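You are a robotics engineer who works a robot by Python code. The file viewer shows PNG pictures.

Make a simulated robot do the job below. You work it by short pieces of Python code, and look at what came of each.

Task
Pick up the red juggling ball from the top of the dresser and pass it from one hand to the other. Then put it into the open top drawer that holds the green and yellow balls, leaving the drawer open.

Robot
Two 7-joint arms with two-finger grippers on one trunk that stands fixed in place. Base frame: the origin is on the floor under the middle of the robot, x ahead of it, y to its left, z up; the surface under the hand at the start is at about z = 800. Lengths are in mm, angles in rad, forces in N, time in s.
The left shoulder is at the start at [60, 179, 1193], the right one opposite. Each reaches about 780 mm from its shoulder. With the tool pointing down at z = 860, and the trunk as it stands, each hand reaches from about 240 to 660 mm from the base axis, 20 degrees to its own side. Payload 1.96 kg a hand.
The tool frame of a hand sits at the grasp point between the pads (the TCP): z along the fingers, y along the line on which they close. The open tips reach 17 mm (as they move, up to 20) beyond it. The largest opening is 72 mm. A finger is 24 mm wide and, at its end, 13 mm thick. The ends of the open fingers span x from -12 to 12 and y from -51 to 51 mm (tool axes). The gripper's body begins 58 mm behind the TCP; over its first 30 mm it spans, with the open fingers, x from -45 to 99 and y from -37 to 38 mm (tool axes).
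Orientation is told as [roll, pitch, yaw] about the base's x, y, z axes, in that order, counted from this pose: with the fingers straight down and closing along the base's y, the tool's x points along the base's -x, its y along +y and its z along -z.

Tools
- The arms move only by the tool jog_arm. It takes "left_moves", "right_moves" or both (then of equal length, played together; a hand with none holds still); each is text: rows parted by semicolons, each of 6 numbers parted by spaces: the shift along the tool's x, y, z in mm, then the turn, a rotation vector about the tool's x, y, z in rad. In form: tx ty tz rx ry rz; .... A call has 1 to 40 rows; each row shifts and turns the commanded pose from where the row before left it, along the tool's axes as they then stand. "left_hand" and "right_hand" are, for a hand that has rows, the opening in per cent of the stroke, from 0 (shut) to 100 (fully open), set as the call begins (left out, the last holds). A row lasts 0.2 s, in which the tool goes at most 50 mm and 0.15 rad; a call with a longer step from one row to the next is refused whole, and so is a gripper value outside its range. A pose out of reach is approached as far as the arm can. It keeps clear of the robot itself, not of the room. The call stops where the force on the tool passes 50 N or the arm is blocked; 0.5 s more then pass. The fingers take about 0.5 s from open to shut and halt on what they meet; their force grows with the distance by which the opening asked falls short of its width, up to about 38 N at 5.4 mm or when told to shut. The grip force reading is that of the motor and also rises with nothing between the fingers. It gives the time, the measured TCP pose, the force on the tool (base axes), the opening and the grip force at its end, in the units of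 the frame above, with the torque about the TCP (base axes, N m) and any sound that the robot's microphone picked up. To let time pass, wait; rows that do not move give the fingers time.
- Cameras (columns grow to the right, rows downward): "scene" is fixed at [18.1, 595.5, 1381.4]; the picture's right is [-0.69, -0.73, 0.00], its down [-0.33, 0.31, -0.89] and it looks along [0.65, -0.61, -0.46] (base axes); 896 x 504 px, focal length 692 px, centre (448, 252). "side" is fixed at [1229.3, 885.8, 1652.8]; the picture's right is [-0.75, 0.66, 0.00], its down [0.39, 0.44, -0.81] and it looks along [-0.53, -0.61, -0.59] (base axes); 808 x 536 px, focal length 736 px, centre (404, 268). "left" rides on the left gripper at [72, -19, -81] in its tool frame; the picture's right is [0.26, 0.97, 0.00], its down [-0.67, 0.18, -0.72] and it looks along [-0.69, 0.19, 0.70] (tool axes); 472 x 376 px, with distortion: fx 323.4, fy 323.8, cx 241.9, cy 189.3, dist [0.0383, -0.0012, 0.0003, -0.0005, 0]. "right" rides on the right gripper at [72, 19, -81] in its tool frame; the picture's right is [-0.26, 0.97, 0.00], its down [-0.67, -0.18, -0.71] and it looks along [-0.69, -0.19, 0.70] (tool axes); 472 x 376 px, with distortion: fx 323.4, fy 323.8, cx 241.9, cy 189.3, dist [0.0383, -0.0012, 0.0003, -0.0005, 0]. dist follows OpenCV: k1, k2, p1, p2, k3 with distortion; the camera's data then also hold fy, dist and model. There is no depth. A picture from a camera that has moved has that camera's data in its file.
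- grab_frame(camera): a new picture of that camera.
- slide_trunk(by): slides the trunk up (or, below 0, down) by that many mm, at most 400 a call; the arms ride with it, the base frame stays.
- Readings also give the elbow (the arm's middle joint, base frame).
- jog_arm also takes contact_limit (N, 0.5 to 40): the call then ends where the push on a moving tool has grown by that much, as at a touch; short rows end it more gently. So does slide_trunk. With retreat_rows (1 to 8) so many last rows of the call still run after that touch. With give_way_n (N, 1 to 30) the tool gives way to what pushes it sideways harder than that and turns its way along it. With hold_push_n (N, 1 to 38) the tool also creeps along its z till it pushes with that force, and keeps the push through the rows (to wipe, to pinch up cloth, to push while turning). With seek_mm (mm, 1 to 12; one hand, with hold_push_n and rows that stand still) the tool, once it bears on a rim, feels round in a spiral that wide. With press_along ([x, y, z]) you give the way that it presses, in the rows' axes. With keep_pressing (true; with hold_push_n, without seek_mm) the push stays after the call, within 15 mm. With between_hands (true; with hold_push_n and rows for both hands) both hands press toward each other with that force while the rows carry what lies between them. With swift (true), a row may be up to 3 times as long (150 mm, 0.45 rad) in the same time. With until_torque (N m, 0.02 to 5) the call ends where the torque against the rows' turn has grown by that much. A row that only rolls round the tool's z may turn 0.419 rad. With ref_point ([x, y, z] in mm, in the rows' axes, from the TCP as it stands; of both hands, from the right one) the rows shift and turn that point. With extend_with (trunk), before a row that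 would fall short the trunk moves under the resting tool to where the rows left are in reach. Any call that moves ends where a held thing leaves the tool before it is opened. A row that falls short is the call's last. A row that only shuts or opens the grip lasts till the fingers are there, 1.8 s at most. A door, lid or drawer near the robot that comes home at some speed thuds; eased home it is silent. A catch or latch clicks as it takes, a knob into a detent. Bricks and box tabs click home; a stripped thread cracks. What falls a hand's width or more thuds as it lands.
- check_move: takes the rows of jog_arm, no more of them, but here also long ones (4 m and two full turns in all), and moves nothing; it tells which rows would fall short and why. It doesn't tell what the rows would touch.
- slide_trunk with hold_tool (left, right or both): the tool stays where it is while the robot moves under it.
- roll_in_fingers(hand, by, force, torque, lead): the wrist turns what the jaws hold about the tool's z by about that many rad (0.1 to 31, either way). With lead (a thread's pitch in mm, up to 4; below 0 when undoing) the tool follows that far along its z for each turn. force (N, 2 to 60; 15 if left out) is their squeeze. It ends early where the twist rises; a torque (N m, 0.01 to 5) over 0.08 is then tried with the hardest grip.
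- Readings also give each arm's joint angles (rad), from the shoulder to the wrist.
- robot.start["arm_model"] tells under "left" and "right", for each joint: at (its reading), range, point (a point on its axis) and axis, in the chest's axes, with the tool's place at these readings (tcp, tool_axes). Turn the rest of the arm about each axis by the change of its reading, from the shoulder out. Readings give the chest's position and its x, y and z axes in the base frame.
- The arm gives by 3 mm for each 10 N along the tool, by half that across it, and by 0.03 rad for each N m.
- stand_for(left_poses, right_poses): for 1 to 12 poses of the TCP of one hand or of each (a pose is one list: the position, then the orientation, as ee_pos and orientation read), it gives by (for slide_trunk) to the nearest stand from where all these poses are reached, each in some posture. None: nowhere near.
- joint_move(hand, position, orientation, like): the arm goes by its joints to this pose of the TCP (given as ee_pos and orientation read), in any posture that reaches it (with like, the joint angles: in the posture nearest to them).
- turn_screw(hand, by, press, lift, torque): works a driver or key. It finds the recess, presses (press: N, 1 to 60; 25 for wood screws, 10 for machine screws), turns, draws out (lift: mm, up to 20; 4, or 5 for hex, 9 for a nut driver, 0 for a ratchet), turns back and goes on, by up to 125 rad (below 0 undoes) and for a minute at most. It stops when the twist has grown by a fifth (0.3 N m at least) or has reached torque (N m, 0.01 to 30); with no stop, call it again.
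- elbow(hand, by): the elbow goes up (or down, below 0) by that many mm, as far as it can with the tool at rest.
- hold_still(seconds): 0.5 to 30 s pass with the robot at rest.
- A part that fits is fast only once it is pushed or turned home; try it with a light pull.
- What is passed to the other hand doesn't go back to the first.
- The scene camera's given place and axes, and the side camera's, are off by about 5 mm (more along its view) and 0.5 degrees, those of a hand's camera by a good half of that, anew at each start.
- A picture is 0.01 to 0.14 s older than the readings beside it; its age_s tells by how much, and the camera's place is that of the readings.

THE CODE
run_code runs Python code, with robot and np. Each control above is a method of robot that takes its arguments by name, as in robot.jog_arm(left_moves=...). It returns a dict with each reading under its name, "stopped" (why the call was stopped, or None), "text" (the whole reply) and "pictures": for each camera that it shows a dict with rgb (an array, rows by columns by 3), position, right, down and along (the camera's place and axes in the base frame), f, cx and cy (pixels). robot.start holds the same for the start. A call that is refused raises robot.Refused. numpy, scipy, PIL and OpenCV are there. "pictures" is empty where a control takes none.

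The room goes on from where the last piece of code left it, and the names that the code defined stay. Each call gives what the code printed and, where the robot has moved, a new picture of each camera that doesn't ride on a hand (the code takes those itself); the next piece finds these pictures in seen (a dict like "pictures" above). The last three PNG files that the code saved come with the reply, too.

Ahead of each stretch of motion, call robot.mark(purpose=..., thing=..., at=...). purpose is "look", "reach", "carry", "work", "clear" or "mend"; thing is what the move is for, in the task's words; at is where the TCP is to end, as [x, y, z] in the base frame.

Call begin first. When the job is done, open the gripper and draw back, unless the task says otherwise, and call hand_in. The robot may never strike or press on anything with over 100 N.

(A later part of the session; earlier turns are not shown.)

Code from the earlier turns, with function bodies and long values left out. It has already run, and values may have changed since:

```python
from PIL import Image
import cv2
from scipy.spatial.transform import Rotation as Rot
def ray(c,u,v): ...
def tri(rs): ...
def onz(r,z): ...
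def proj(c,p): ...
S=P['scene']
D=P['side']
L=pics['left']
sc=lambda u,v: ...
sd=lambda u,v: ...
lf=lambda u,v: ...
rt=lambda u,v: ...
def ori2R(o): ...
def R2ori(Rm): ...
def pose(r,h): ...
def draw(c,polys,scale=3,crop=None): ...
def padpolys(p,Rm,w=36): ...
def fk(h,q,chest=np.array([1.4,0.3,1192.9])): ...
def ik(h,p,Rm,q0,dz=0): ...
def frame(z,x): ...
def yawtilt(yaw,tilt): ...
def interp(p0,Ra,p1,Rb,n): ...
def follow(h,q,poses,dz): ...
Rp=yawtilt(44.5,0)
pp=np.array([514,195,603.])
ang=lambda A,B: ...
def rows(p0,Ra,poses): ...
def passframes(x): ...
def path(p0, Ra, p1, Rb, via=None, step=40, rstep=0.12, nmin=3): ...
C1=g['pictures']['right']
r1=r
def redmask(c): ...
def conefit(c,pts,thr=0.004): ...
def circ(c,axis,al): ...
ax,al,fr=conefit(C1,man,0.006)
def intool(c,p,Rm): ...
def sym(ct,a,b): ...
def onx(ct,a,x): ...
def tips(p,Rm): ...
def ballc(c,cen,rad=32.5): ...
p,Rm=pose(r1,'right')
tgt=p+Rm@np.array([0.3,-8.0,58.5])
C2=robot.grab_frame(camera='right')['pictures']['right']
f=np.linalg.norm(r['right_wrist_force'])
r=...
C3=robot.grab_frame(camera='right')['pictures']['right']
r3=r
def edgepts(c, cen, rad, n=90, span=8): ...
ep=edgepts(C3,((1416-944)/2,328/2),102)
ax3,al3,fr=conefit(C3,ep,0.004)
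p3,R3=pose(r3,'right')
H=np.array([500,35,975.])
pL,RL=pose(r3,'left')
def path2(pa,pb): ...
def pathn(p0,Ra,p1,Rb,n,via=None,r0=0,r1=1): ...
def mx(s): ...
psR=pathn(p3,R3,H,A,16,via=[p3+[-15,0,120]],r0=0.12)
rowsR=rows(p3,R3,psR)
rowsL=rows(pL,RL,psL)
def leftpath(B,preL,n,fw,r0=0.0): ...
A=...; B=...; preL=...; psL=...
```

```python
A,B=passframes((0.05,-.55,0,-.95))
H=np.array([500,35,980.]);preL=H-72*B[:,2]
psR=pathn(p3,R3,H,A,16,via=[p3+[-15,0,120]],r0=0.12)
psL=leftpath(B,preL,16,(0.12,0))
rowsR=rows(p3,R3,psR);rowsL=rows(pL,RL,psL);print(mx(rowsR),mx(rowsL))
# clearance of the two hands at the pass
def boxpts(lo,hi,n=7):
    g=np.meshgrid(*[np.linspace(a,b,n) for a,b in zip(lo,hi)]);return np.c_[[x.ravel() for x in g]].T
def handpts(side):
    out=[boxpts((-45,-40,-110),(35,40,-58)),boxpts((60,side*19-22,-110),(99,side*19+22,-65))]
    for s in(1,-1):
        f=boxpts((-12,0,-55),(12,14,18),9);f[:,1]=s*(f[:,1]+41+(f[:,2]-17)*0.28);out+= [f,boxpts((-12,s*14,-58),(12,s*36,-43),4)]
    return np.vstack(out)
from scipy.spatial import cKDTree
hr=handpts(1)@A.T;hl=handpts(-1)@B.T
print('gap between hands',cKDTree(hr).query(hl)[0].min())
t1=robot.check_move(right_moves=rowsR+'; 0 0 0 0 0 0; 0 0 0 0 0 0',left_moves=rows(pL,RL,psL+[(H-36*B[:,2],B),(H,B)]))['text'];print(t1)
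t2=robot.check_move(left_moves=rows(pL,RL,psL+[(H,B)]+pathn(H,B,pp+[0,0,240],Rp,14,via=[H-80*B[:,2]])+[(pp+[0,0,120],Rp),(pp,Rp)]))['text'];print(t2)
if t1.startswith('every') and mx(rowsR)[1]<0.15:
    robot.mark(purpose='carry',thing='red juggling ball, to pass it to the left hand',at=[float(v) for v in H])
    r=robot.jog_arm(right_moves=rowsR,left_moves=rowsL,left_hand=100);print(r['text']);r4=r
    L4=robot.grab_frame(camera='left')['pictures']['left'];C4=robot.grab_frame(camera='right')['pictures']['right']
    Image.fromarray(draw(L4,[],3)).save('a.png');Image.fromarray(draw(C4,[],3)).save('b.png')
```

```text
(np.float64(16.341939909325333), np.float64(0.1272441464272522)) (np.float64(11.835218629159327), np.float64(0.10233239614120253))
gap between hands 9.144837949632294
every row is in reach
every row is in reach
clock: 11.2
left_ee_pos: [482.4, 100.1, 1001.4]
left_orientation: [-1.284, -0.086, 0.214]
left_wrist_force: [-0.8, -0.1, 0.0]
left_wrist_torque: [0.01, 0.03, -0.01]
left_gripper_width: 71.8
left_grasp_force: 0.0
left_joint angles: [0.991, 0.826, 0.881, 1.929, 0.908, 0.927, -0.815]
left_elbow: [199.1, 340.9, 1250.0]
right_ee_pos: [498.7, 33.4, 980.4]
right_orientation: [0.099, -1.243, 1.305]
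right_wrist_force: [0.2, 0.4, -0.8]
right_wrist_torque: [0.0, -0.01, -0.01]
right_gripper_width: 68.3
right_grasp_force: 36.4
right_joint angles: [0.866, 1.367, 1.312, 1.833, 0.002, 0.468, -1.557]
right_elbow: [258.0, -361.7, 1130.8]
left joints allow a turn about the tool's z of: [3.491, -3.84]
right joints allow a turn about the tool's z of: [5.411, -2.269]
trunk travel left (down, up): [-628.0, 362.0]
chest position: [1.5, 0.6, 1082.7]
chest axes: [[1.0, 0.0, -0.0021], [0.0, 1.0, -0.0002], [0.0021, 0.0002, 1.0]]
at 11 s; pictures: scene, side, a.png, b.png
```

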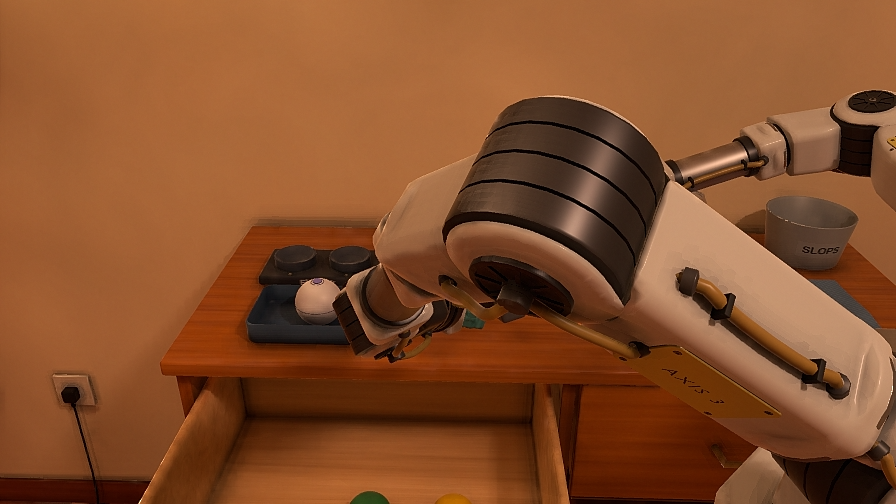

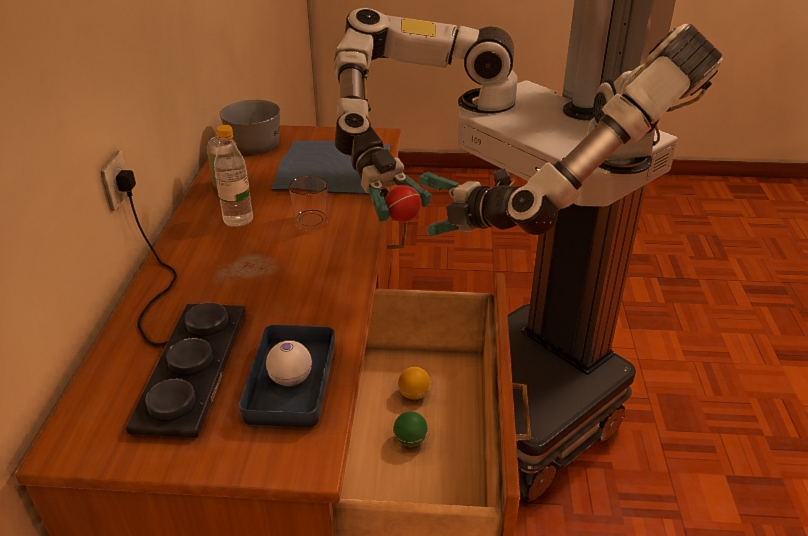

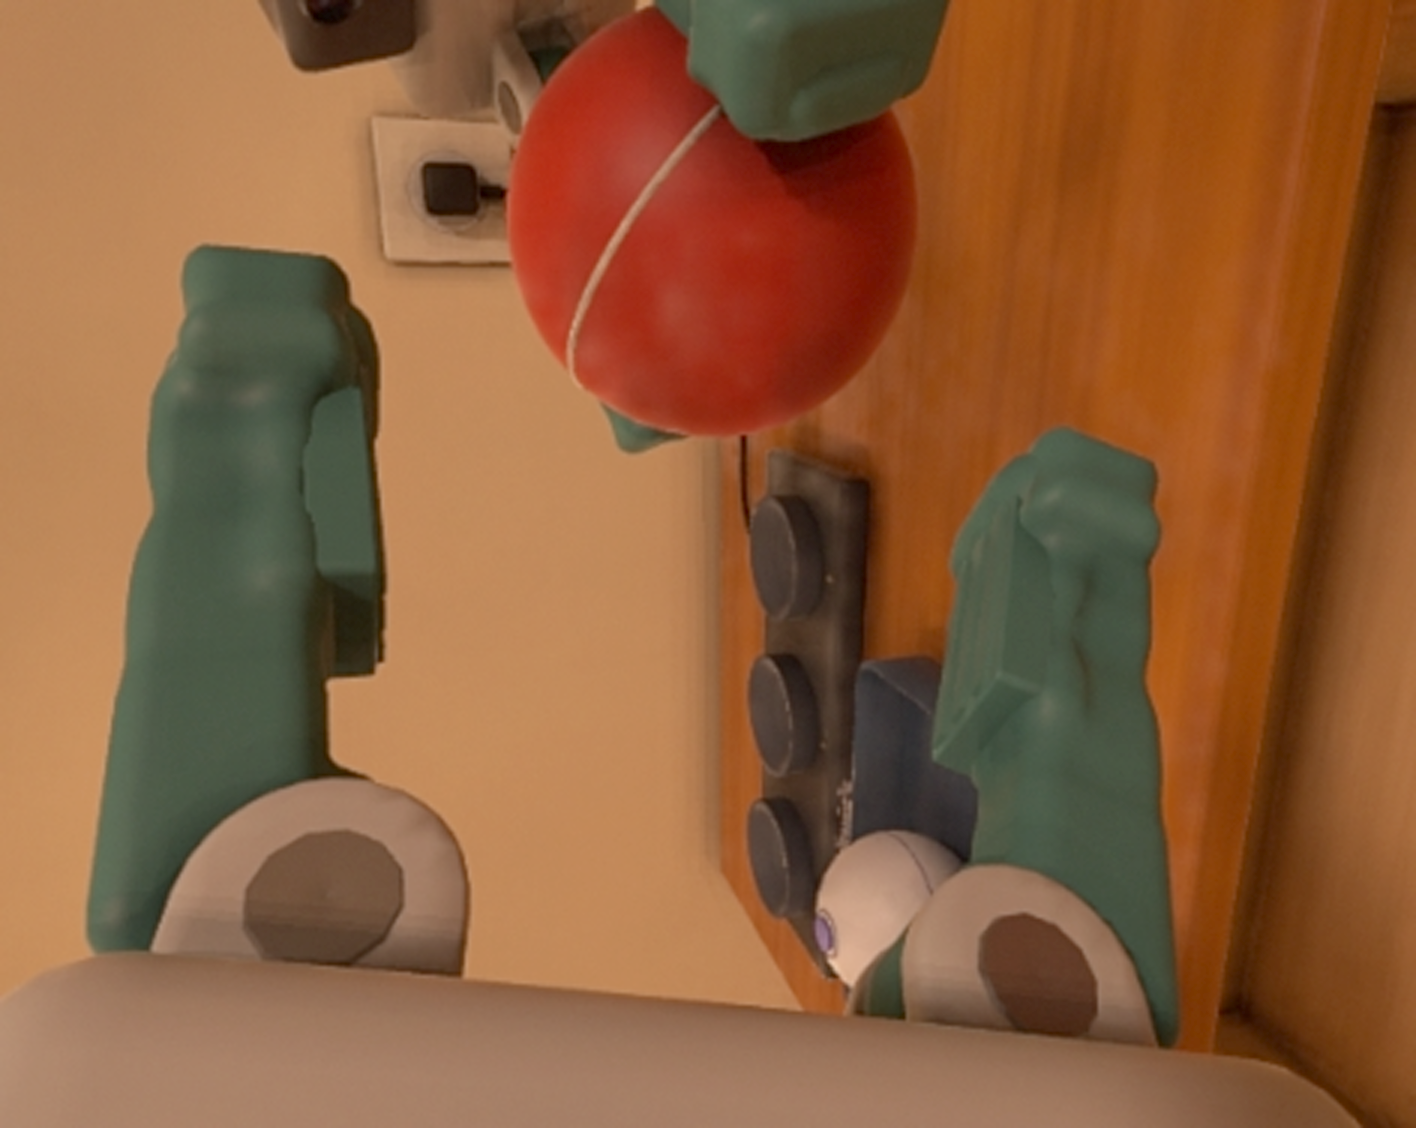

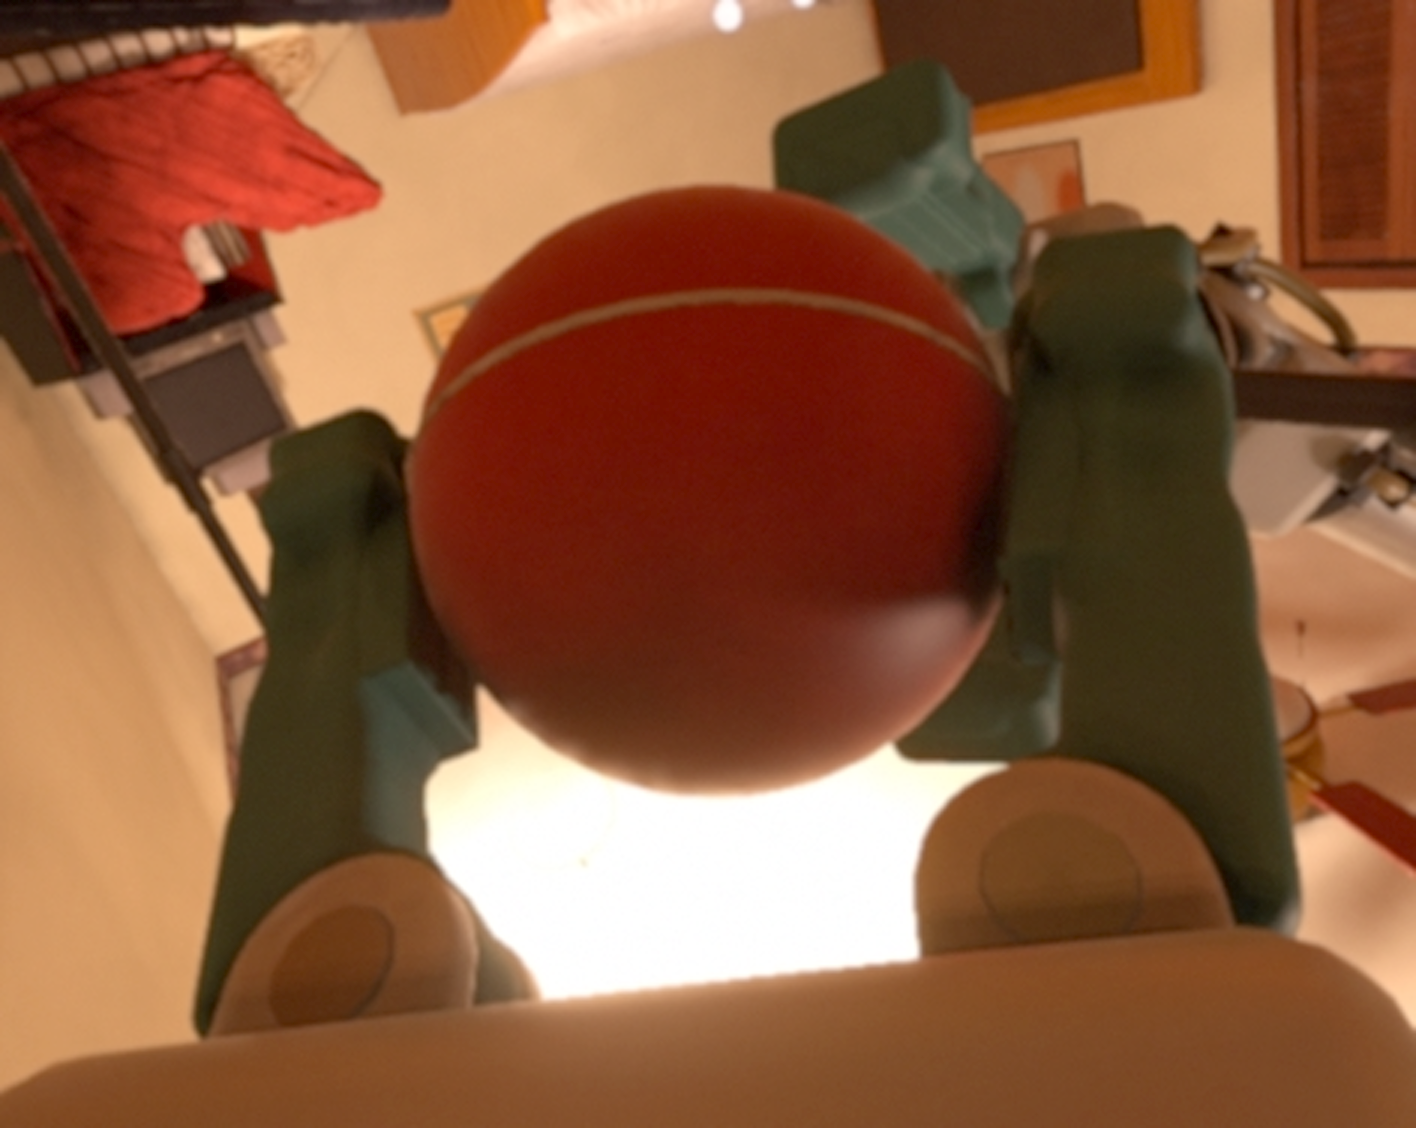

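```python
pr,Rr=pose(r4,'right');pl,Rl=pose(r4,'left')
mR=np.array([(715,184),(630,196),(560,226),(480,296),(432,385),(410,480),(480,682),(540,740),(620,781),(715,797),(800,783),(880,748),(950,685),(800,195),(880,235),(945,293)])/3
a4,l4,fr=conefit(C4,mR,0.006);print(np.degrees(l4),fr)
mL=np.array([(640,10),(575,54),(528,122),(507,210),(524,300),(570,372),(640,420),(720,436),(800,415),(865,362),(905,285),(917,210),(905,135)])/3
b4,m4,fr=conefit(L4,mL,0.006);print(np.degrees(m4),fr)
for rad in (32.5,33,33.5):
    c=C4['position']+a4*rad/np.sin(l4);d=L4['position']+b4*rad/np.sin(m4)
    print(rad,'by right cam: in R',Rr.T@(c-pr),'in L',Rl.T@(c-pl),'| by left cam in L',Rl.T@(d-pl))
print('L cam in tool',Rl.T@(L4['position']-pl),'R cam in tool',Rr.T@(C4['position']-pr))
print(Rl.T@Rr)
Image.fromarray(np.hstack([draw(L4,[(circ(L4,b4,m4),(0,255,255))],2),draw(C4,[(circ(C4,a4,l4),(0,255,255))]+tips(pl,Rl),2)])).save('a.png')
```

```text
17.299272170856806 1.0
11.185755180445971 1.0
32.5 by right cam: in R [ 1.79 -0.13  0.79] in L [ 0.08  2.71 72.22] | by left cam in L [-1.87 -1.13 67.59]
33 by right cam: in R [ 0.72 -0.44  2.05] in L [-0.85  2.57 70.82] | by left cam in L [-3.   -0.87 69.89]
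33.5 by right cam: in R [-0.36 -0.75  3.31] in L [-1.78  2.44 69.43] | by left cam in L [-4.13 -0.6  72.19]
L cam in tool [ 71.45 -18.54 -82.04] R cam in tool [ 71.4   20.04 -81.02]
[[ 0.23  0.92 -0.32]
 [ 0.81 -0.    0.58]
 [ 0.54 -0.39 -0.75]]
at 11 s; pictures: a.png
```

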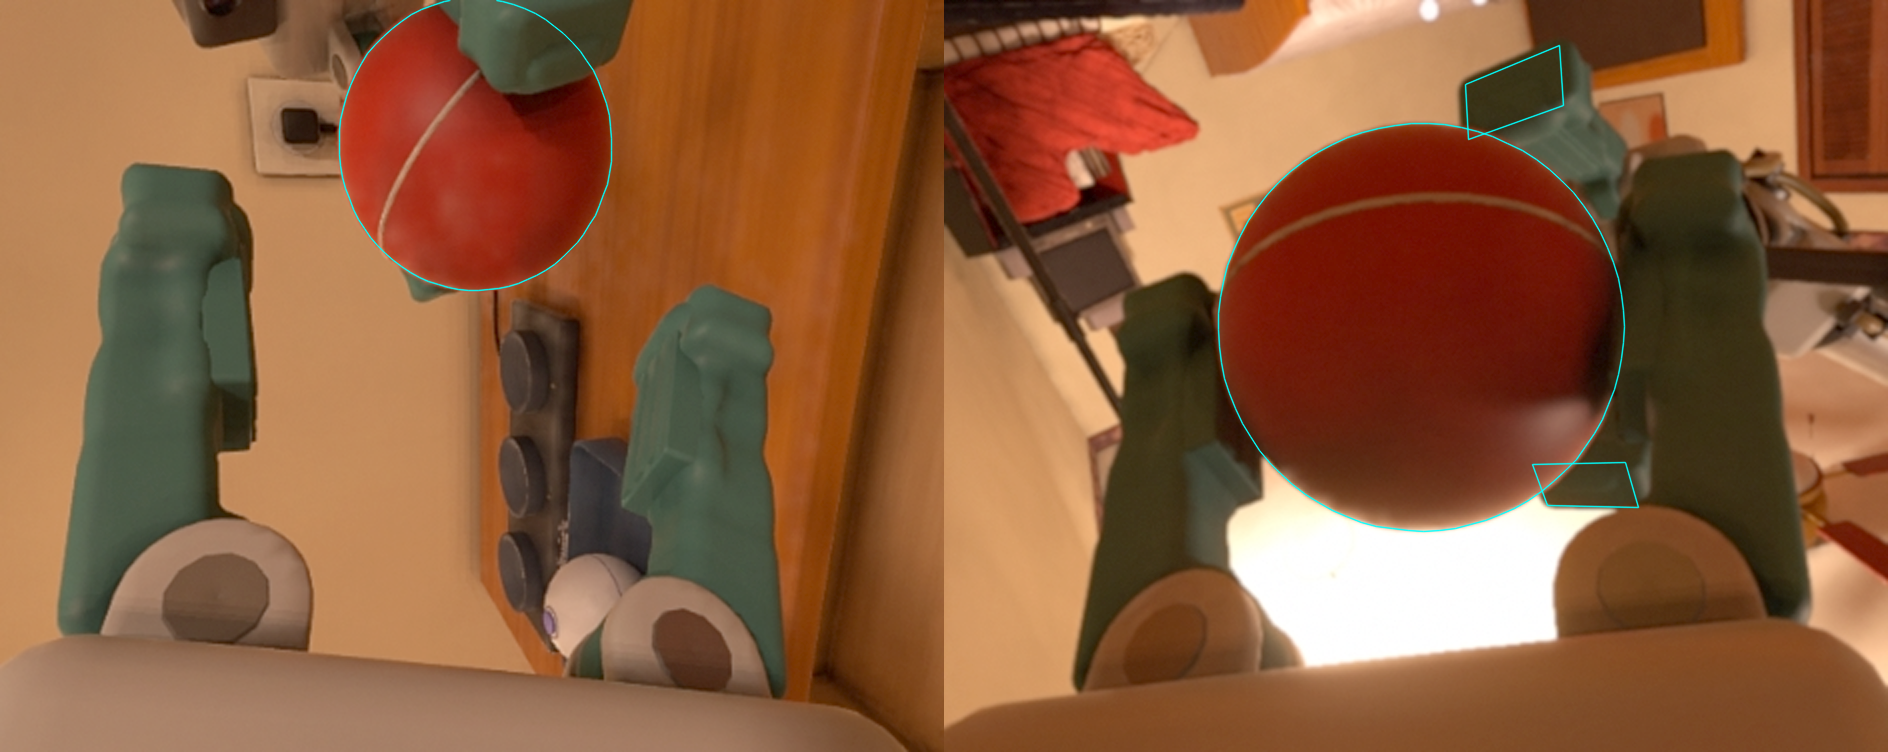

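```python
mv='-0.5 0.8 12 0 0 0; -0.7 1.0 19 0 0 0; -0.3 0.4 17 0 0 0; 0 0 11 0 0 0; 0 0 6.5 0 0 0; 0 0 3 0 0 0'
t=robot.check_move(left_moves=mv)['text'];print(t)
if t.startswith('every'):
    tgt=pl+Rl@np.array([-1.5,2.2,68.5])
    robot.mark(purpose='reach',thing='red juggling ball in the right hand',at=[float(v) for v in tgt])
    r=robot.jog_arm(left_moves=mv);print(r['text']);r5=r
    L5=robot.grab_frame(camera='left')['pictures']['left']
    pl5,Rl5=pose(r,'left');pr5,Rr5=pose(r,'right')
    off=Rl5.T@(pr5+Rr5@np.array([0.7,-0.4,2.0])-pl5);print('ball in L',off)
    if r['stopped'] is None and np.linalg.norm(r['left_wrist_force'])<5 and abs(off[0])<4.5 and abs(off[1])<2.5 and abs(off[2]-2)<4:
        r=robot.jog_arm(left_moves='0 0 0 0 0 0',left_hand=82);print(r['text'])
    r6=r
    L6=robot.grab_frame(camera='left')['pictures']['left'];C6=robot.grab_frame(camera='right')['pictures']['right']
    Image.fromarray(np.hstack([draw(L5,[],2),draw(L6,[],2)])).save('a.png');Image.fromarray(draw(C6,[],2)).save('b.png')
```

```text
every row is in reach
clock: 12.8
left_ee_pos: [499.4, 38.9, 979.7]
left_orientation: [-1.286, -0.085, 0.212]
left_wrist_force: [0.4, -0.9, -0.6]
left_wrist_torque: [0.0, -0.01, -0.01]
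left_gripper_width: 71.8
left_grasp_force: 0.1
left_joint angles: [0.895, 1.005, 0.988, 1.89, 0.848, 0.702, -0.785]
left_elbow: [230.8, 345.6, 1211.4]
right_ee_pos: [498.9, 33.3, 980.3]
right_orientation: [0.101, -1.243, 1.305]
right_wrist_force: [-0.4, -0.5, -1.1]
right_wrist_torque: [-0.02, -0.01, 0.02]
right_gripper_width: 68.3
right_grasp_force: 37.0
right_joint angles: [0.867, 1.365, 1.312, 1.833, 0.002, 0.468, -1.557]
right_elbow: [258.0, -361.7, 1130.8]
left joints allow a turn about the tool's z of: [3.665, -3.84]
trunk travel left (down, up): [-628.0, 362.0]
chest position: [1.7, 0.5, 1082.3]
chest axes: [[1.0, 0.0, -0.0023], [0.0, 1.0, -0.0001], [0.0023, 0.0001, 1.0]]
ball in L [ 0.77 -0.48  3.98]
clock: 13.8
left_ee_pos: [499.2, 39.0, 979.9]
left_orientation: [-1.285, -0.083, 0.213]
left_wrist_force: [0.3, 0.2, -0.2]
left_mean force: [0.1, -0.06, 0.33]
left_wrist_torque: [-0.02, -0.05, 0.03]
left_gripper_width: 69.7
left_grasp_force: 35.3
left_joint angles: [0.895, 1.005, 0.988, 1.89, 0.848, 0.702, -0.784]
left_elbow: [228.1, 347.4, 1211.1]
right_ee_pos: [498.9, 33.4, 980.1]
right_orientation: [0.101, -1.243, 1.305]
right_wrist_force: [-0.1, 0.4, -2.0]
right_mean force: [0.09, 0.19, -1.38]
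right_wrist_torque: [0.0, 0.03, 0.01]
right_gripper_width: 68.3
right_grasp_force: 37.0
right_joint angles: [0.866, 1.365, 1.312, 1.833, 0.002, 0.468, -1.557]
right_elbow: [258.0, -361.7, 1130.8]
left joints allow a turn about the tool's z of: [3.665, -3.84]
trunk travel left (down, up): [-628.0, 362.0]
chest position: [1.7, 0.5, 1082.3]
chest axes: [[1.0, 0.0, -0.0023], [0.0, 1.0, -0.0001], [0.0023, 0.0001, 1.0]]
at 14 s; pictures: scene, side, a.png, b.png
```

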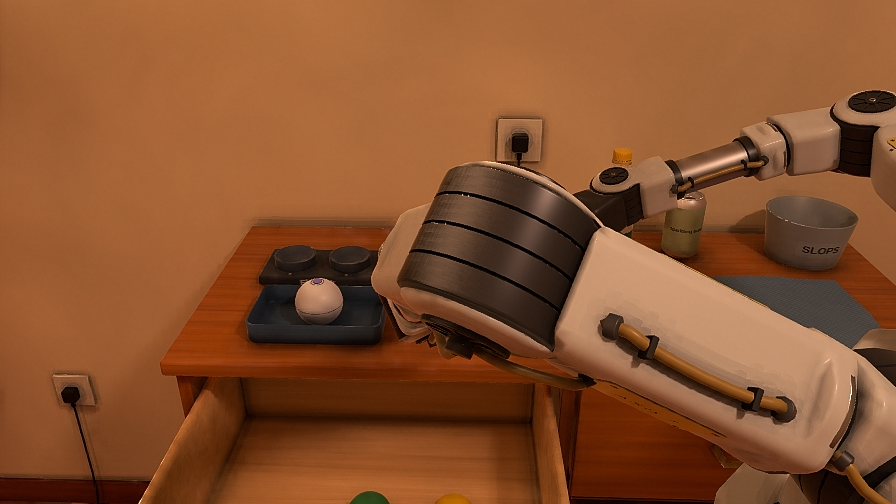

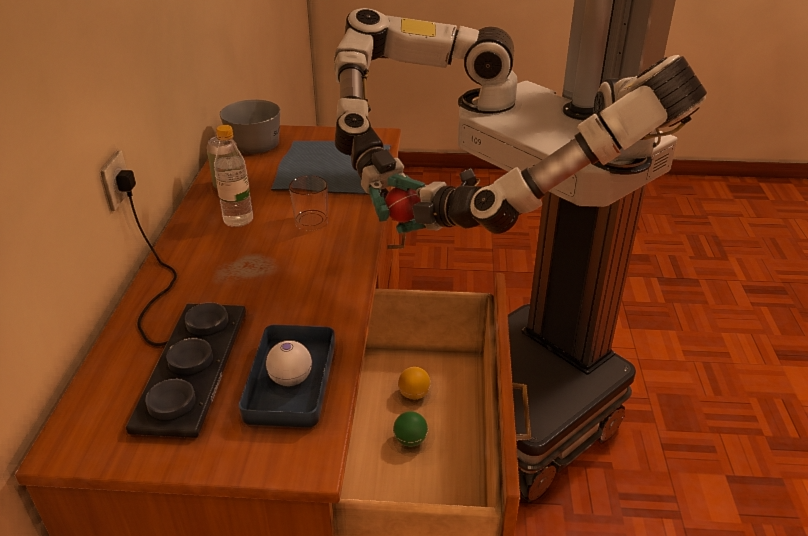

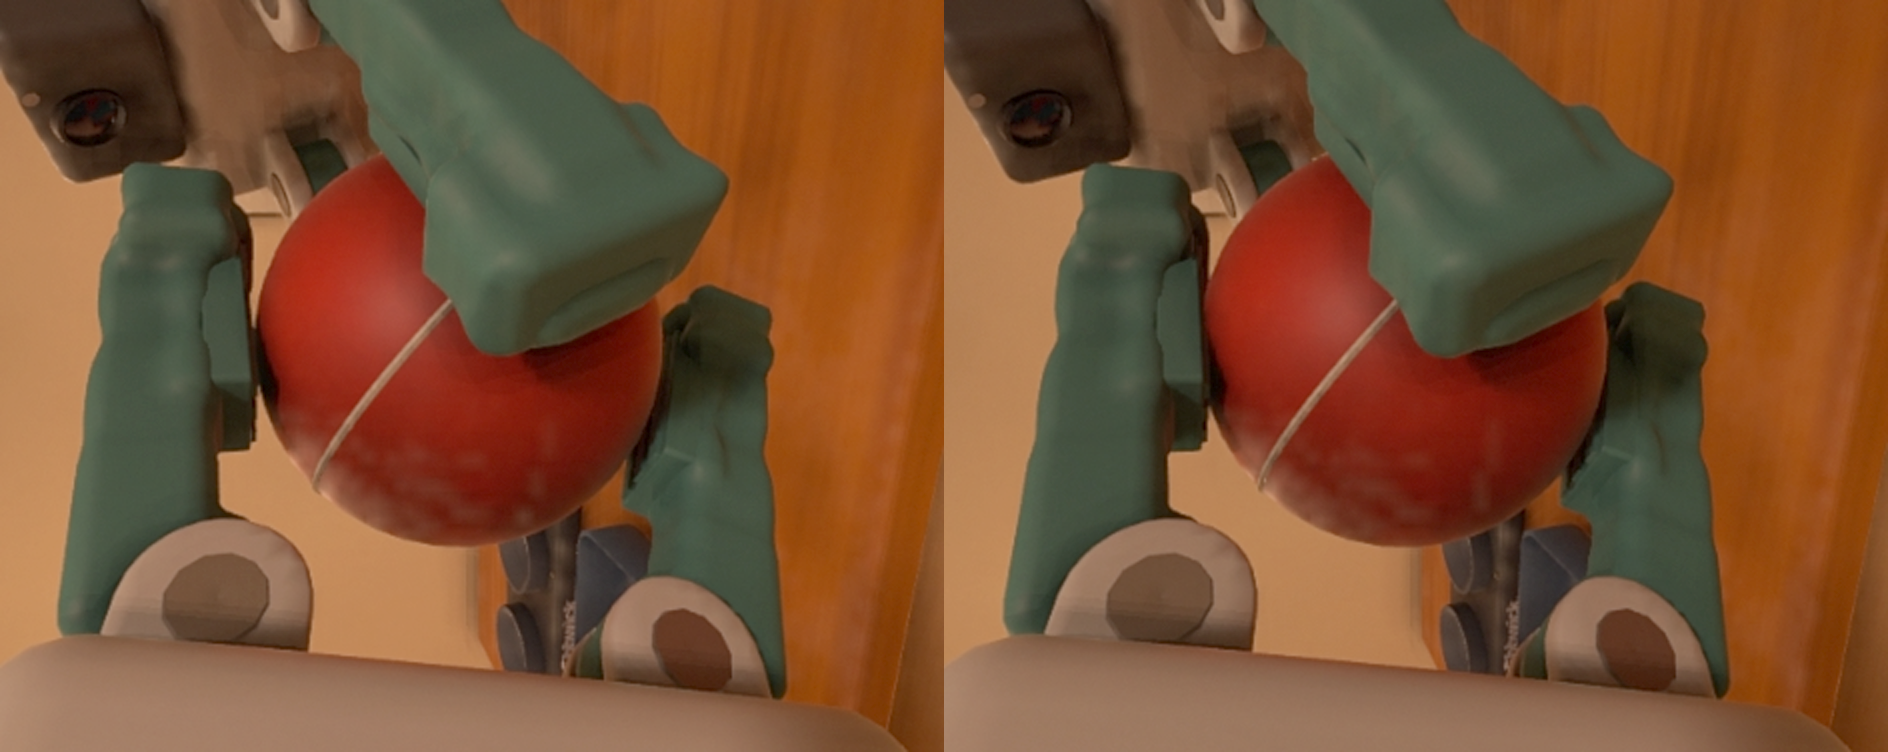

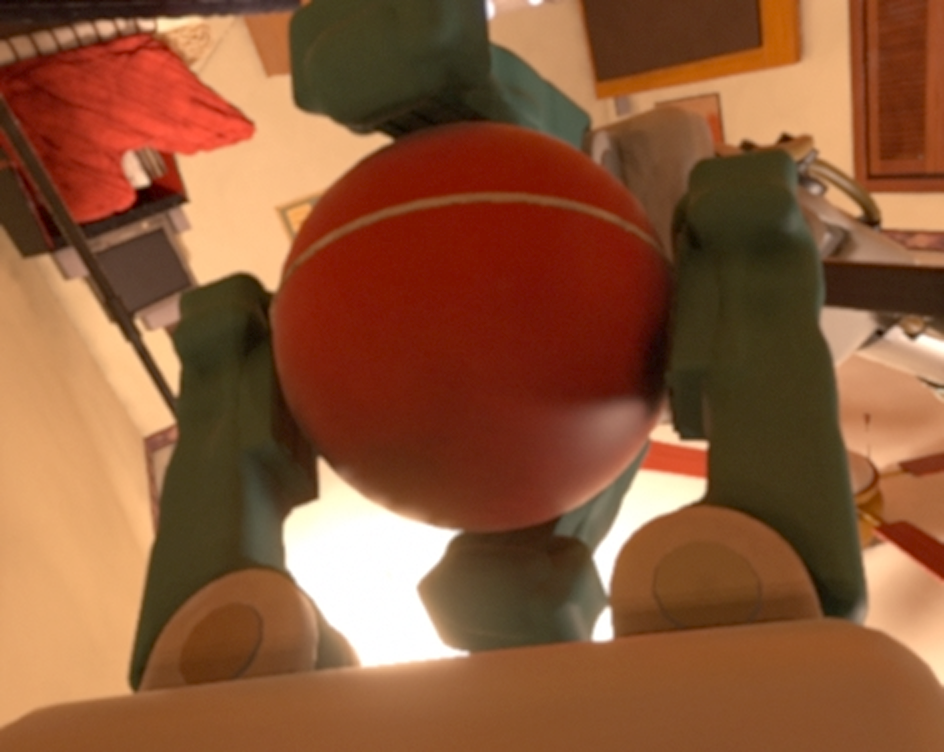

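```python
def shifted(c,P3,uv):
    # turn a camera slightly so that a known point falls on its pixel
    o,d=ray(c,*uv);t=P3-o;t/=np.linalg.norm(t);Q=Rot.from_rotvec(np.cross(d,t)).as_matrix()
    e=dict(c)
    for k in('right','down','along'):e[k]=Q@c[k]
    return e
red0=np.array([632.2,-22.3,833.3])
Sc=shifted(S,red0,(130+996.5/3,180+414/3));Dc=shifted(D,red0,(200+445/3.5,200+298.5/3.5))
Lc=dict(L);Lc['position']=L['position']+np.array([0,4.1,0])
sc=lambda u,v:ray(Sc,130+u/3,180+v/3)
sd=lambda u,v:ray(Dc,200+u/3.5,200+v/3.5)
lf=lambda u,v:ray(Lc,u/3,v/3)
yel,e=tri([sd(750,641),lf(533,67),sc(968,1001)]);print('yellow',yel,e)
grn,e=tri([sd(737,801),lf(647,239),sc(719,994)]);print('green',grn,e)
cor,e=tri([sc(92,546),sd(488,1030),lf(762,745)]);print('corner',cor,e)
print('white',tri([sc(567,364),sd(311,571),lf(448,692)]))
e1=onz(sc(1790,590),800);e2=onz(sd(660,10),800);print(e1,e2)
U=cor-(e1+e2)/2;U[2]=0;U/=np.linalg.norm(U);N=np.array([-U[1],U[0],0]);O=np.array([510,-25,0.]);O=O+N*((cor-O)@N)
print('U',U,np.degrees(np.arctan2(U[1],U[0])),O)
un=lambda p:np.array([(p-O)@U,(p-O)@N,p[2]])
W=lambda u,n,z:O+U*u+N*n+np.array([0,0,z])
print('yellow',un(yel),'green',un(grn))
print('front-left floor',un(tri([lf(945,408),lf(945,408),sd(1005,1215)])[0]))
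for z in (560,570,580):
    print(z,[un(onz(r_,z)) for r_ in (sd(990,540),sd(582,522),sc(352,710),sc(1205,730),lf(612,553),lf(945,408))])
print('handle',[ (un(t[0]),t[1]) for t in (tri([lf(932,5),sd(1138,652)]),tri([lf(1003,212),sd(1152,828)]))])
for z in (735,750,765,780):
    print(z,[un(onz(r_,z)) for r_ in (sd(1025,330),sd(1030,1078),sd(1035,260),sd(1075,1035),sd(1115,1035),lf(775,3),lf(985,470),lf(830,3),lf(1020,430))])
Image.fromarray(draw(D,[],5,(330,255,560,536))).save('a.png')
```

```text
yellow [523.76  98.03 604.29] [1.57 2.99 3.28]
green [608.35 182.32 604.42] [2.17 2.46 3.55]
corner [876.3  335.97 798.29] [4.38 2.61 2.23]
white (array([805.24, 112.57, 841.83]), array([0.65, 0.51, 0.46]))
[ 312.02 -218.8   800.  ] [ 322.93 -216.69  800.  ]
U [0.71 0.7  0.  ] 44.736840612401764 [510.99 -26.     0.  ]
yellow [ 96.37  79.11 604.29] green [215.78  79.45 604.42]
front-left floor [447.5  208.51 595.08]
560 [array([-44.93, 220.26, 560.  ]), array([-42.77, -34.75, 560.  ]), array([ 470.09, -174.25,  560.  ]), array([ -36.92, -172.93,  560.  ]), array([ 478.05, -131.95,  560.  ]), array([474.11, 198.45, 560.  ])]
570 [array([-33.98, 219.54, 570.  ]), array([-31.84, -33.14, 570.  ]), array([ 465.43, -162.53,  570.  ]), array([ -35.41, -161.23,  570.  ]), array([ 470.2 , -125.59,  570.  ]), array([466.32, 199.69, 570.  ])]
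580 [array([-23.03, 218.83, 580.  ]), array([-20.91, -31.52, 580.  ]), array([ 460.77, -150.81,  580.  ]), array([ -33.89, -149.52,  580.  ]), array([ 462.35, -119.24,  580.  ]), array([458.54, 200.92, 580.  ])]
handle [(array([155.54, 290.62, 668.1 ]), array([0.4, 0.4])), (array([276.35, 289.59, 667.06]), array([0.8, 0.8]))]
735 [array([-33.49, 229.76, 735.  ]), array([476.98, 221.01, 735.  ]), array([-102.39,  237.19,  735.  ]), array([453.97, 240.58, 735.  ]), array([452.71, 257.53, 735.  ]), array([ 98.2 , 230.88, 735.  ]), array([395.63, 225.11, 735.  ]), array([109.98, 251.53, 735.  ]), array([375.79, 253.65, 735.  ])]
750 [array([-14.12, 228.33, 750.  ]), array([488.01, 219.72, 750.  ]), array([-81.89, 235.64, 750.  ]), array([465.38, 238.97, 750.  ]), array([464.13, 255.65, 750.  ]), array([ 94.15, 232.4 , 750.  ]), array([382.11, 226.8 , 750.  ]), array([105.56, 252.39, 750.  ]), array([362.9 , 254.44, 750.  ])]
765 [array([  5.26, 226.9 , 765.  ]), array([499.04, 218.43, 765.  ]), array([-61.39, 234.09, 765.  ]), array([476.78, 237.36, 765.  ]), array([475.56, 253.76, 765.  ]), array([ 90.1 , 233.91, 765.  ]), array([368.59, 228.5 , 765.  ]), array([101.13, 253.24, 765.  ]), array([350.01, 255.23, 765.  ])]
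780 [array([ 24.64, 225.47, 780.  ]), array([510.08, 217.14, 780.  ]), array([-40.89, 232.53, 780.  ]), array([488.19, 235.75, 780.  ]), array([486.99, 251.87, 780.  ]), array([ 86.05, 235.42, 780.  ]), array([355.07, 230.2 , 780.  ]), array([ 96.71, 254.1 , 780.  ]), array([337.12, 256.02, 780.  ])]
at 14 s; pictures: a.png
```

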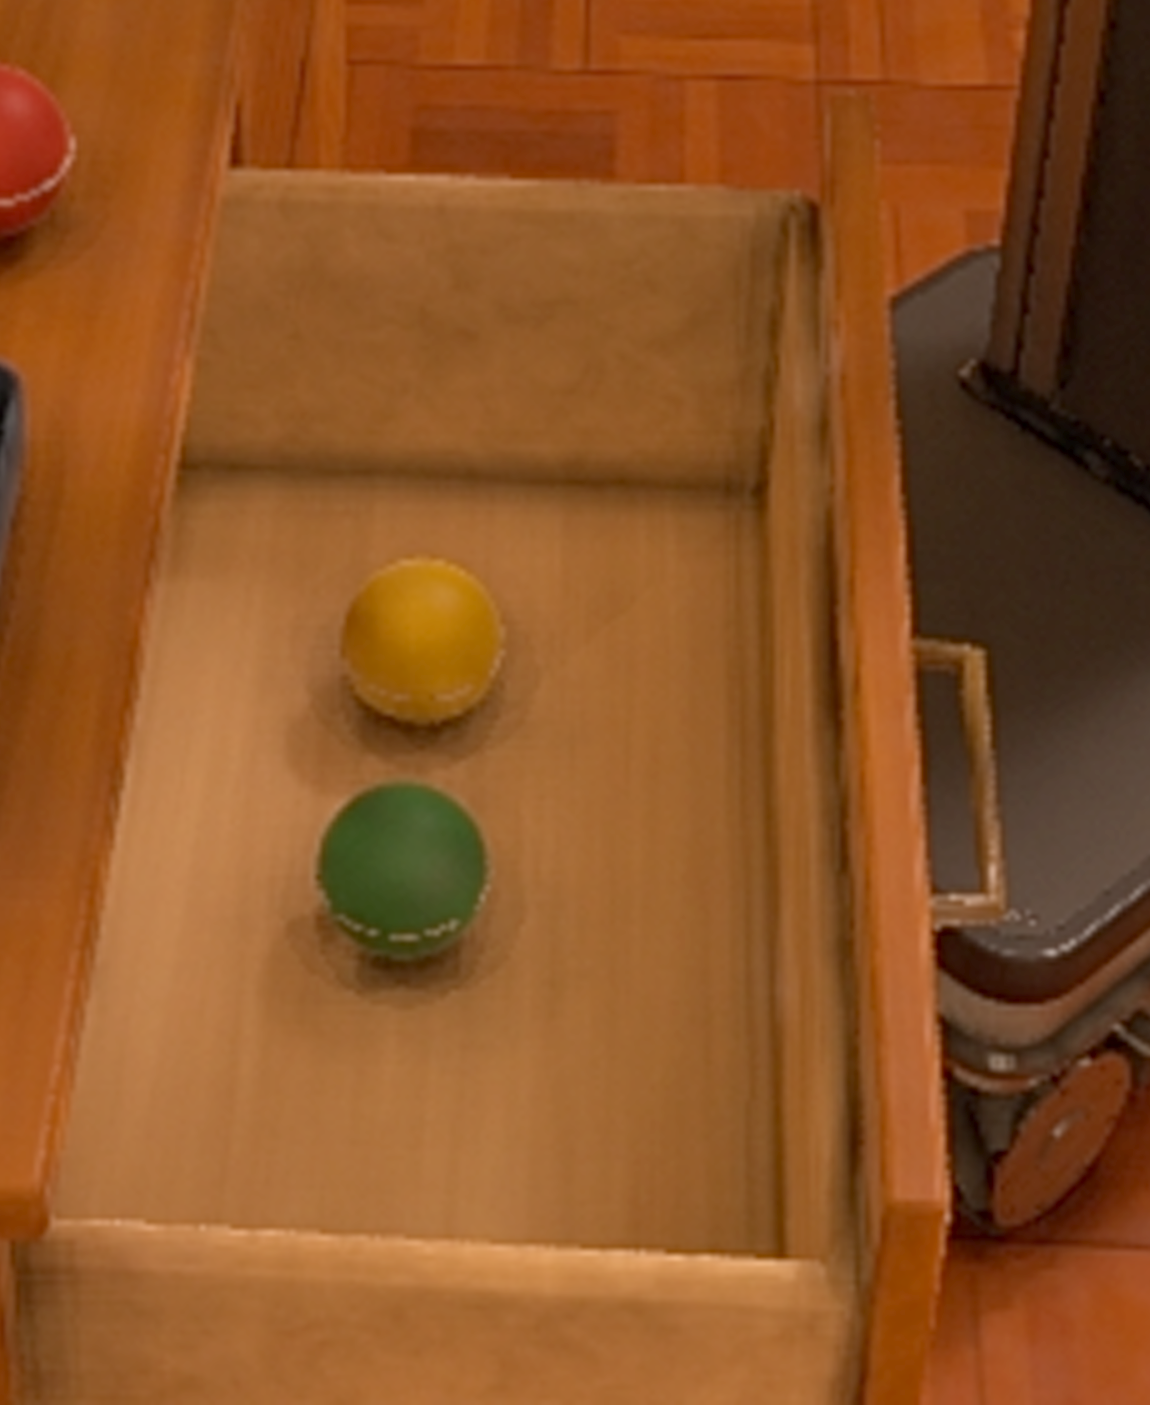

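```python
pl,Rl=pose(r6,'left');pr,Rr=pose(r6,'right')
Rp=yawtilt(44.7,0)
spot=W(156,147,604+3);print(spot)
above=W(156,147,668)
n1=15
top=W(156,147,835)
psL=[(pl,Rl)]*2
# one flowing path: draw back, swing upright over the drawer, sink
ctrl=[pl,pl-70*Rl[:,2],W(156,147,985),top]
def bez(c,s):
    while len(c)>1:c=[a+(b-a)*s for a,b in zip(c[:-1],c[1:])]
    return c[0]
rv=Rot.from_matrix(Rp@Rl.T).as_rotvec();ease=lambda t:0.45*t+0.55*(3*t*t-2*t**3)
for i in range(1,n1+1):
    t=i/n1;s=t**1.15
    psL.append((bez(ctrl,s),Rot.from_rotvec(rv*ease(t)).as_matrix()@Rl))
for z in (800,766,734,706,684,672,668):psL.append((W(156,147,z),Rp))
back=[12,34,60,82,95,100];psR=[(pr-b*Rr[:,2],Rr) for b in back];psR+=[psR[-1]]*(len(psL)-len(psR))
rowsL=rows(pl,Rl,psL);rowsR=rows(pr,Rr,psR);print(len(psL),mx(rowsL),mx(rowsR))
hpR=handpts(1);hpL=handpts(-1)
print([round(cKDTree(hpR@Ra.T+a).query(hpL@Rb.T+b)[0].min()) for (a,Ra),(b,Rb) in zip(psR,psL)][:10])
for b,Rb in psL[2::2]:
    q=np.array([un(x) for x in hpL@Rb.T+b]);print(un(b),'low %.0f'%q[:,2].min(),'n %.0f..%.0f'%(q[:,1].min(),q[:,1].max()))
t=robot.check_move(left_moves=rowsL+'; 0 0 35 0 0 0; 0 0 35 0 0 0',right_moves=rowsR+'; 0 0 0 0 0 0; 0 0 0 0 0 0')['text'];print(t)
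if t.startswith('every') and mx(rowsL)[0]<50 and mx(rowsL)[1]<0.15:
    robot.mark(purpose='clear',thing='red juggling ball, passed to the left hand',at=[float(v) for v in psR[-1][0]])
    r=robot.jog_arm(right_moves='0 0 0 0 0 0',right_hand=100)
    print({k:r[k] for k in('stopped','left_gripper_width','left_grasp_force','right_gripper_width','right_grasp_force','left_wrist_force')})
    if r['left_gripper_width']>66 and r['left_grasp_force']>20 and r['right_gripper_width']>71:
        robot.mark(purpose='carry',thing='red juggling ball, into the open top drawer',at=[float(v) for v in spot])
        r=robot.jog_arm(left_moves=rowsL,right_moves=rowsR);print(r['text'])
    r7=r
    L7=robot.grab_frame(camera='left')['pictures']['left'];Image.fromarray(draw(L7,[],3)).save('a.png')
```

```text
[518.34 188.22 607.  ]
24 (np.float64(35.0), np.float64(0.11989136791279012)) (np.float64(26.0), np.float64(0.0))
[21, 25, 38, 56, 73, 87, 97, 107, 118, 128]
[ 42.28  62.   982.31] low 924 n 28..204
[ 56.87  79.86 986.24] low 929 n 39..215
[ 75.61  97.57 986.09] low 931 n 49..219
[ 96.71 113.69 979.37] low 929 n 59..220
[118.   127.36 963.6 ] low 921 n 69..218
[136.94 137.88 936.17] low 903 n 79..210
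[150.67 144.62 894.28] low 870 n 87..198
[156. 147. 835.] low 817 n 92..202
[156. 147. 766.] low 748 n 92..202
[156. 147. 706.] low 688 n 92..202
[156. 147. 672.] low 654 n 92..202
every row is in reach
{'stopped': None, 'left_gripper_width': 69.7, 'left_grasp_force': 34.9, 'right_gripper_width': 71.8, 'right_grasp_force': 0.0, 'left_wrist_force': [-0.4, 0.3, -0.6]}
clock: 19.7
left_ee_pos: [519.5, 187.7, 668.7]
left_orientation: [0.0, -0.001, 0.781]
left_wrist_force: [0.5, 0.0, -2.0]
left_wrist_torque: [0.01, 0.0, 0.02]
left_gripper_width: 69.7
left_grasp_force: 34.4
left_joint angles: [0.044, 1.34, 0.033, 1.279, -0.068, 0.518, 0.805]
left_elbow: [330.6, 187.9, 1111.9]
right_ee_pos: [483.9, -60.0, 1012.6]
right_orientation: [0.102, -1.241, 1.3]
right_wrist_force: [-0.2, 0.9, -0.5]
right_wrist_torque: [0.0, -0.03, 0.05]
right_gripper_width: 71.8
right_grasp_force: 0.0
right_joint angles: [1.154, 1.297, 1.379, 1.899, 0.007, 0.686, -1.559]
right_elbow: [198.4, -403.0, 1148.5]
left joints allow a turn about the tool's z of: [4.363, -2.793]
right joints allow a turn about the tool's z of: [5.236, -2.094]
trunk travel left (down, up): [-628.0, 362.0]
chest position: [3.2, -1.5, 1082.8]
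chest axes: [[1.0, 0.0, -0.0025], [0.0, 1.0, 0.0004], [0.0025, -0.0004, 1.0]]
at 20 s; pictures: scene, side, a.png
```

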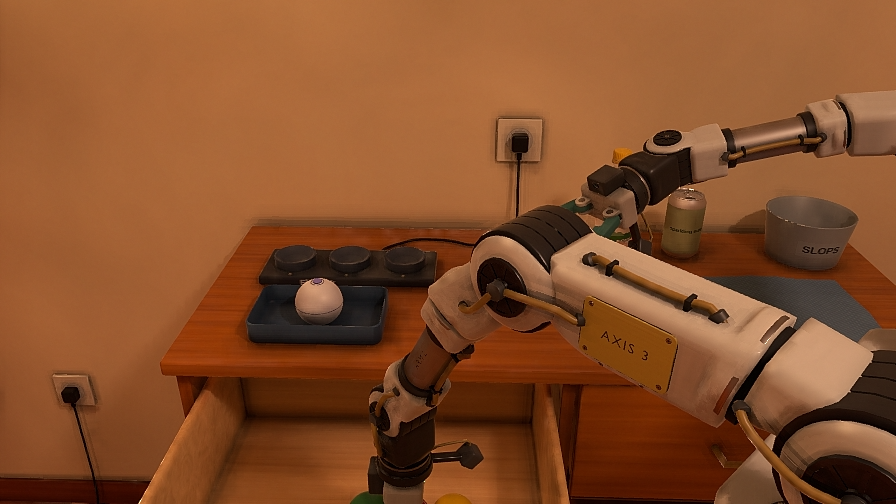

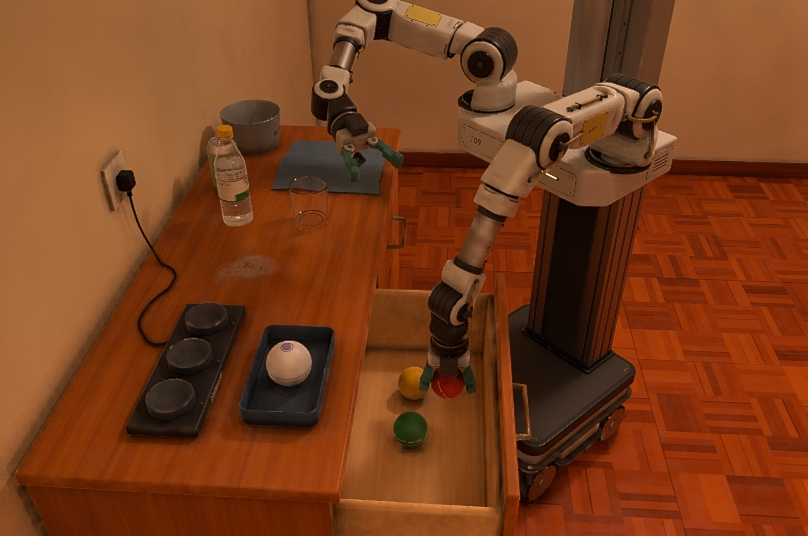

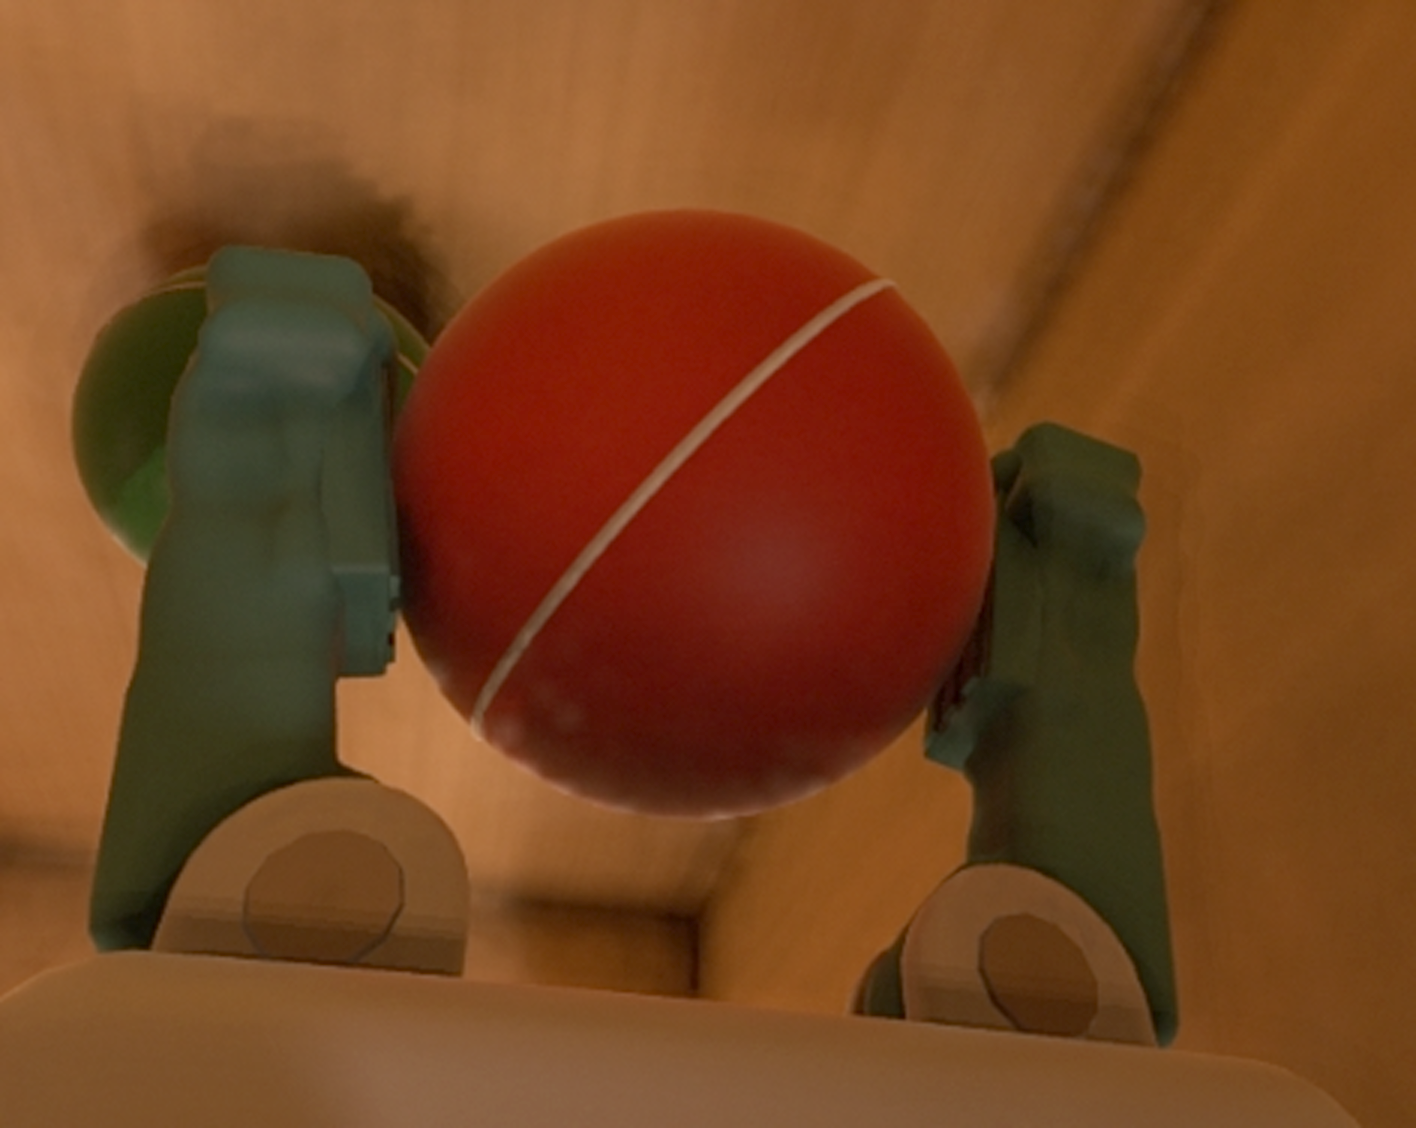

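```python
pl,Rl=pose(r7,'left')
L7c=dict(L7);L7c['position']=pl+Rl@np.array([71.7,-15.4,-81.9])
mg=np.array([(205,266),(150,288),(100,335),(75,395),(73,440),(90,495),(120,540),(146,564),(380,298),(428,342)])/3
ag,lg,fr=conefit(L7c,mg,0.008);g=L7c['position']+ag*33/np.sin(lg);print('green',un(g),fr)
wl=[un(onz(ray(L7c,u/3,v/3),571)) for u,v in[(1215,10),(1000,385),(700,915)]];print('wall',wl,'tcp',un(pl))
if abs(un(g)[1]-79)<9 and abs(un(g)[0]-216)<12 and wl[0][1]>211:
    robot.mark(purpose='carry',thing='red juggling ball, onto the floor of the open top drawer',at=[float(v) for v in spot])
    r=robot.jog_arm(left_moves='0 0 18 0 0 0; 0 0 18 0 0 0; 0 0 12 0 0 0; 0 0 5 0 0 0; '+'; '.join(['0 0 3 0 0 0']*7),contact_limit=3);print(r['text']);r8=r
    L8=robot.grab_frame(camera='left')['pictures']['left'];Image.fromarray(draw(L8,[],2)).save('a.png')
```

```text
green [221.05  79.02 601.44] 1.0
wall [array([114.53, 221.54, 571.  ]), array([190.72, 221.82, 571.  ]), array([465.25, 222.81, 571.  ])] tcp [156.46 145.81 668.7 ]
clock: 23.6
left_ee_pos: [520.1, 186.8, 600.7]
left_orientation: [0.0, -0.001, 0.781]
left_wrist_force: [0.7, 0.2, -0.1]
left_wrist_torque: [0.05, -0.05, 0.02]
left_gripper_width: 69.7
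left_grasp_force: 34.5
left_joint angles: [0.037, 1.588, 0.03, 1.025, -0.061, 0.524, 0.796]
left_elbow: [329.0, 187.8, 1045.7]
right_ee_pos: [483.9, -60.0, 1012.6]
right_orientation: [0.104, -1.241, 1.3]
right_wrist_force: [0.1, -0.3, 0.0]
right_wrist_torque: [-0.01, 0.03, 0.03]
right_gripper_width: 71.8
right_grasp_force: 0.0
right_joint angles: [1.152, 1.297, 1.379, 1.899, 0.007, 0.688, -1.559]
right_elbow: [198.4, -403.0, 1148.5]
left joints allow a turn about the tool's z of: [4.189, -2.618]
trunk travel left (down, up): [-628.0, 362.0]
chest position: [3.1, -1.5, 1082.7]
chest axes: [[1.0, 0.0, -0.0024], [0.0, 1.0, 0.0005], [0.0024, -0.0005, 1.0]]
stopped in row 10 (left hand): the force on the tool changed by as much as was asked; the commanded pose now lies on the row's line, as far along as the tool got
at 24 s; pictures: scene, side, a.png
```

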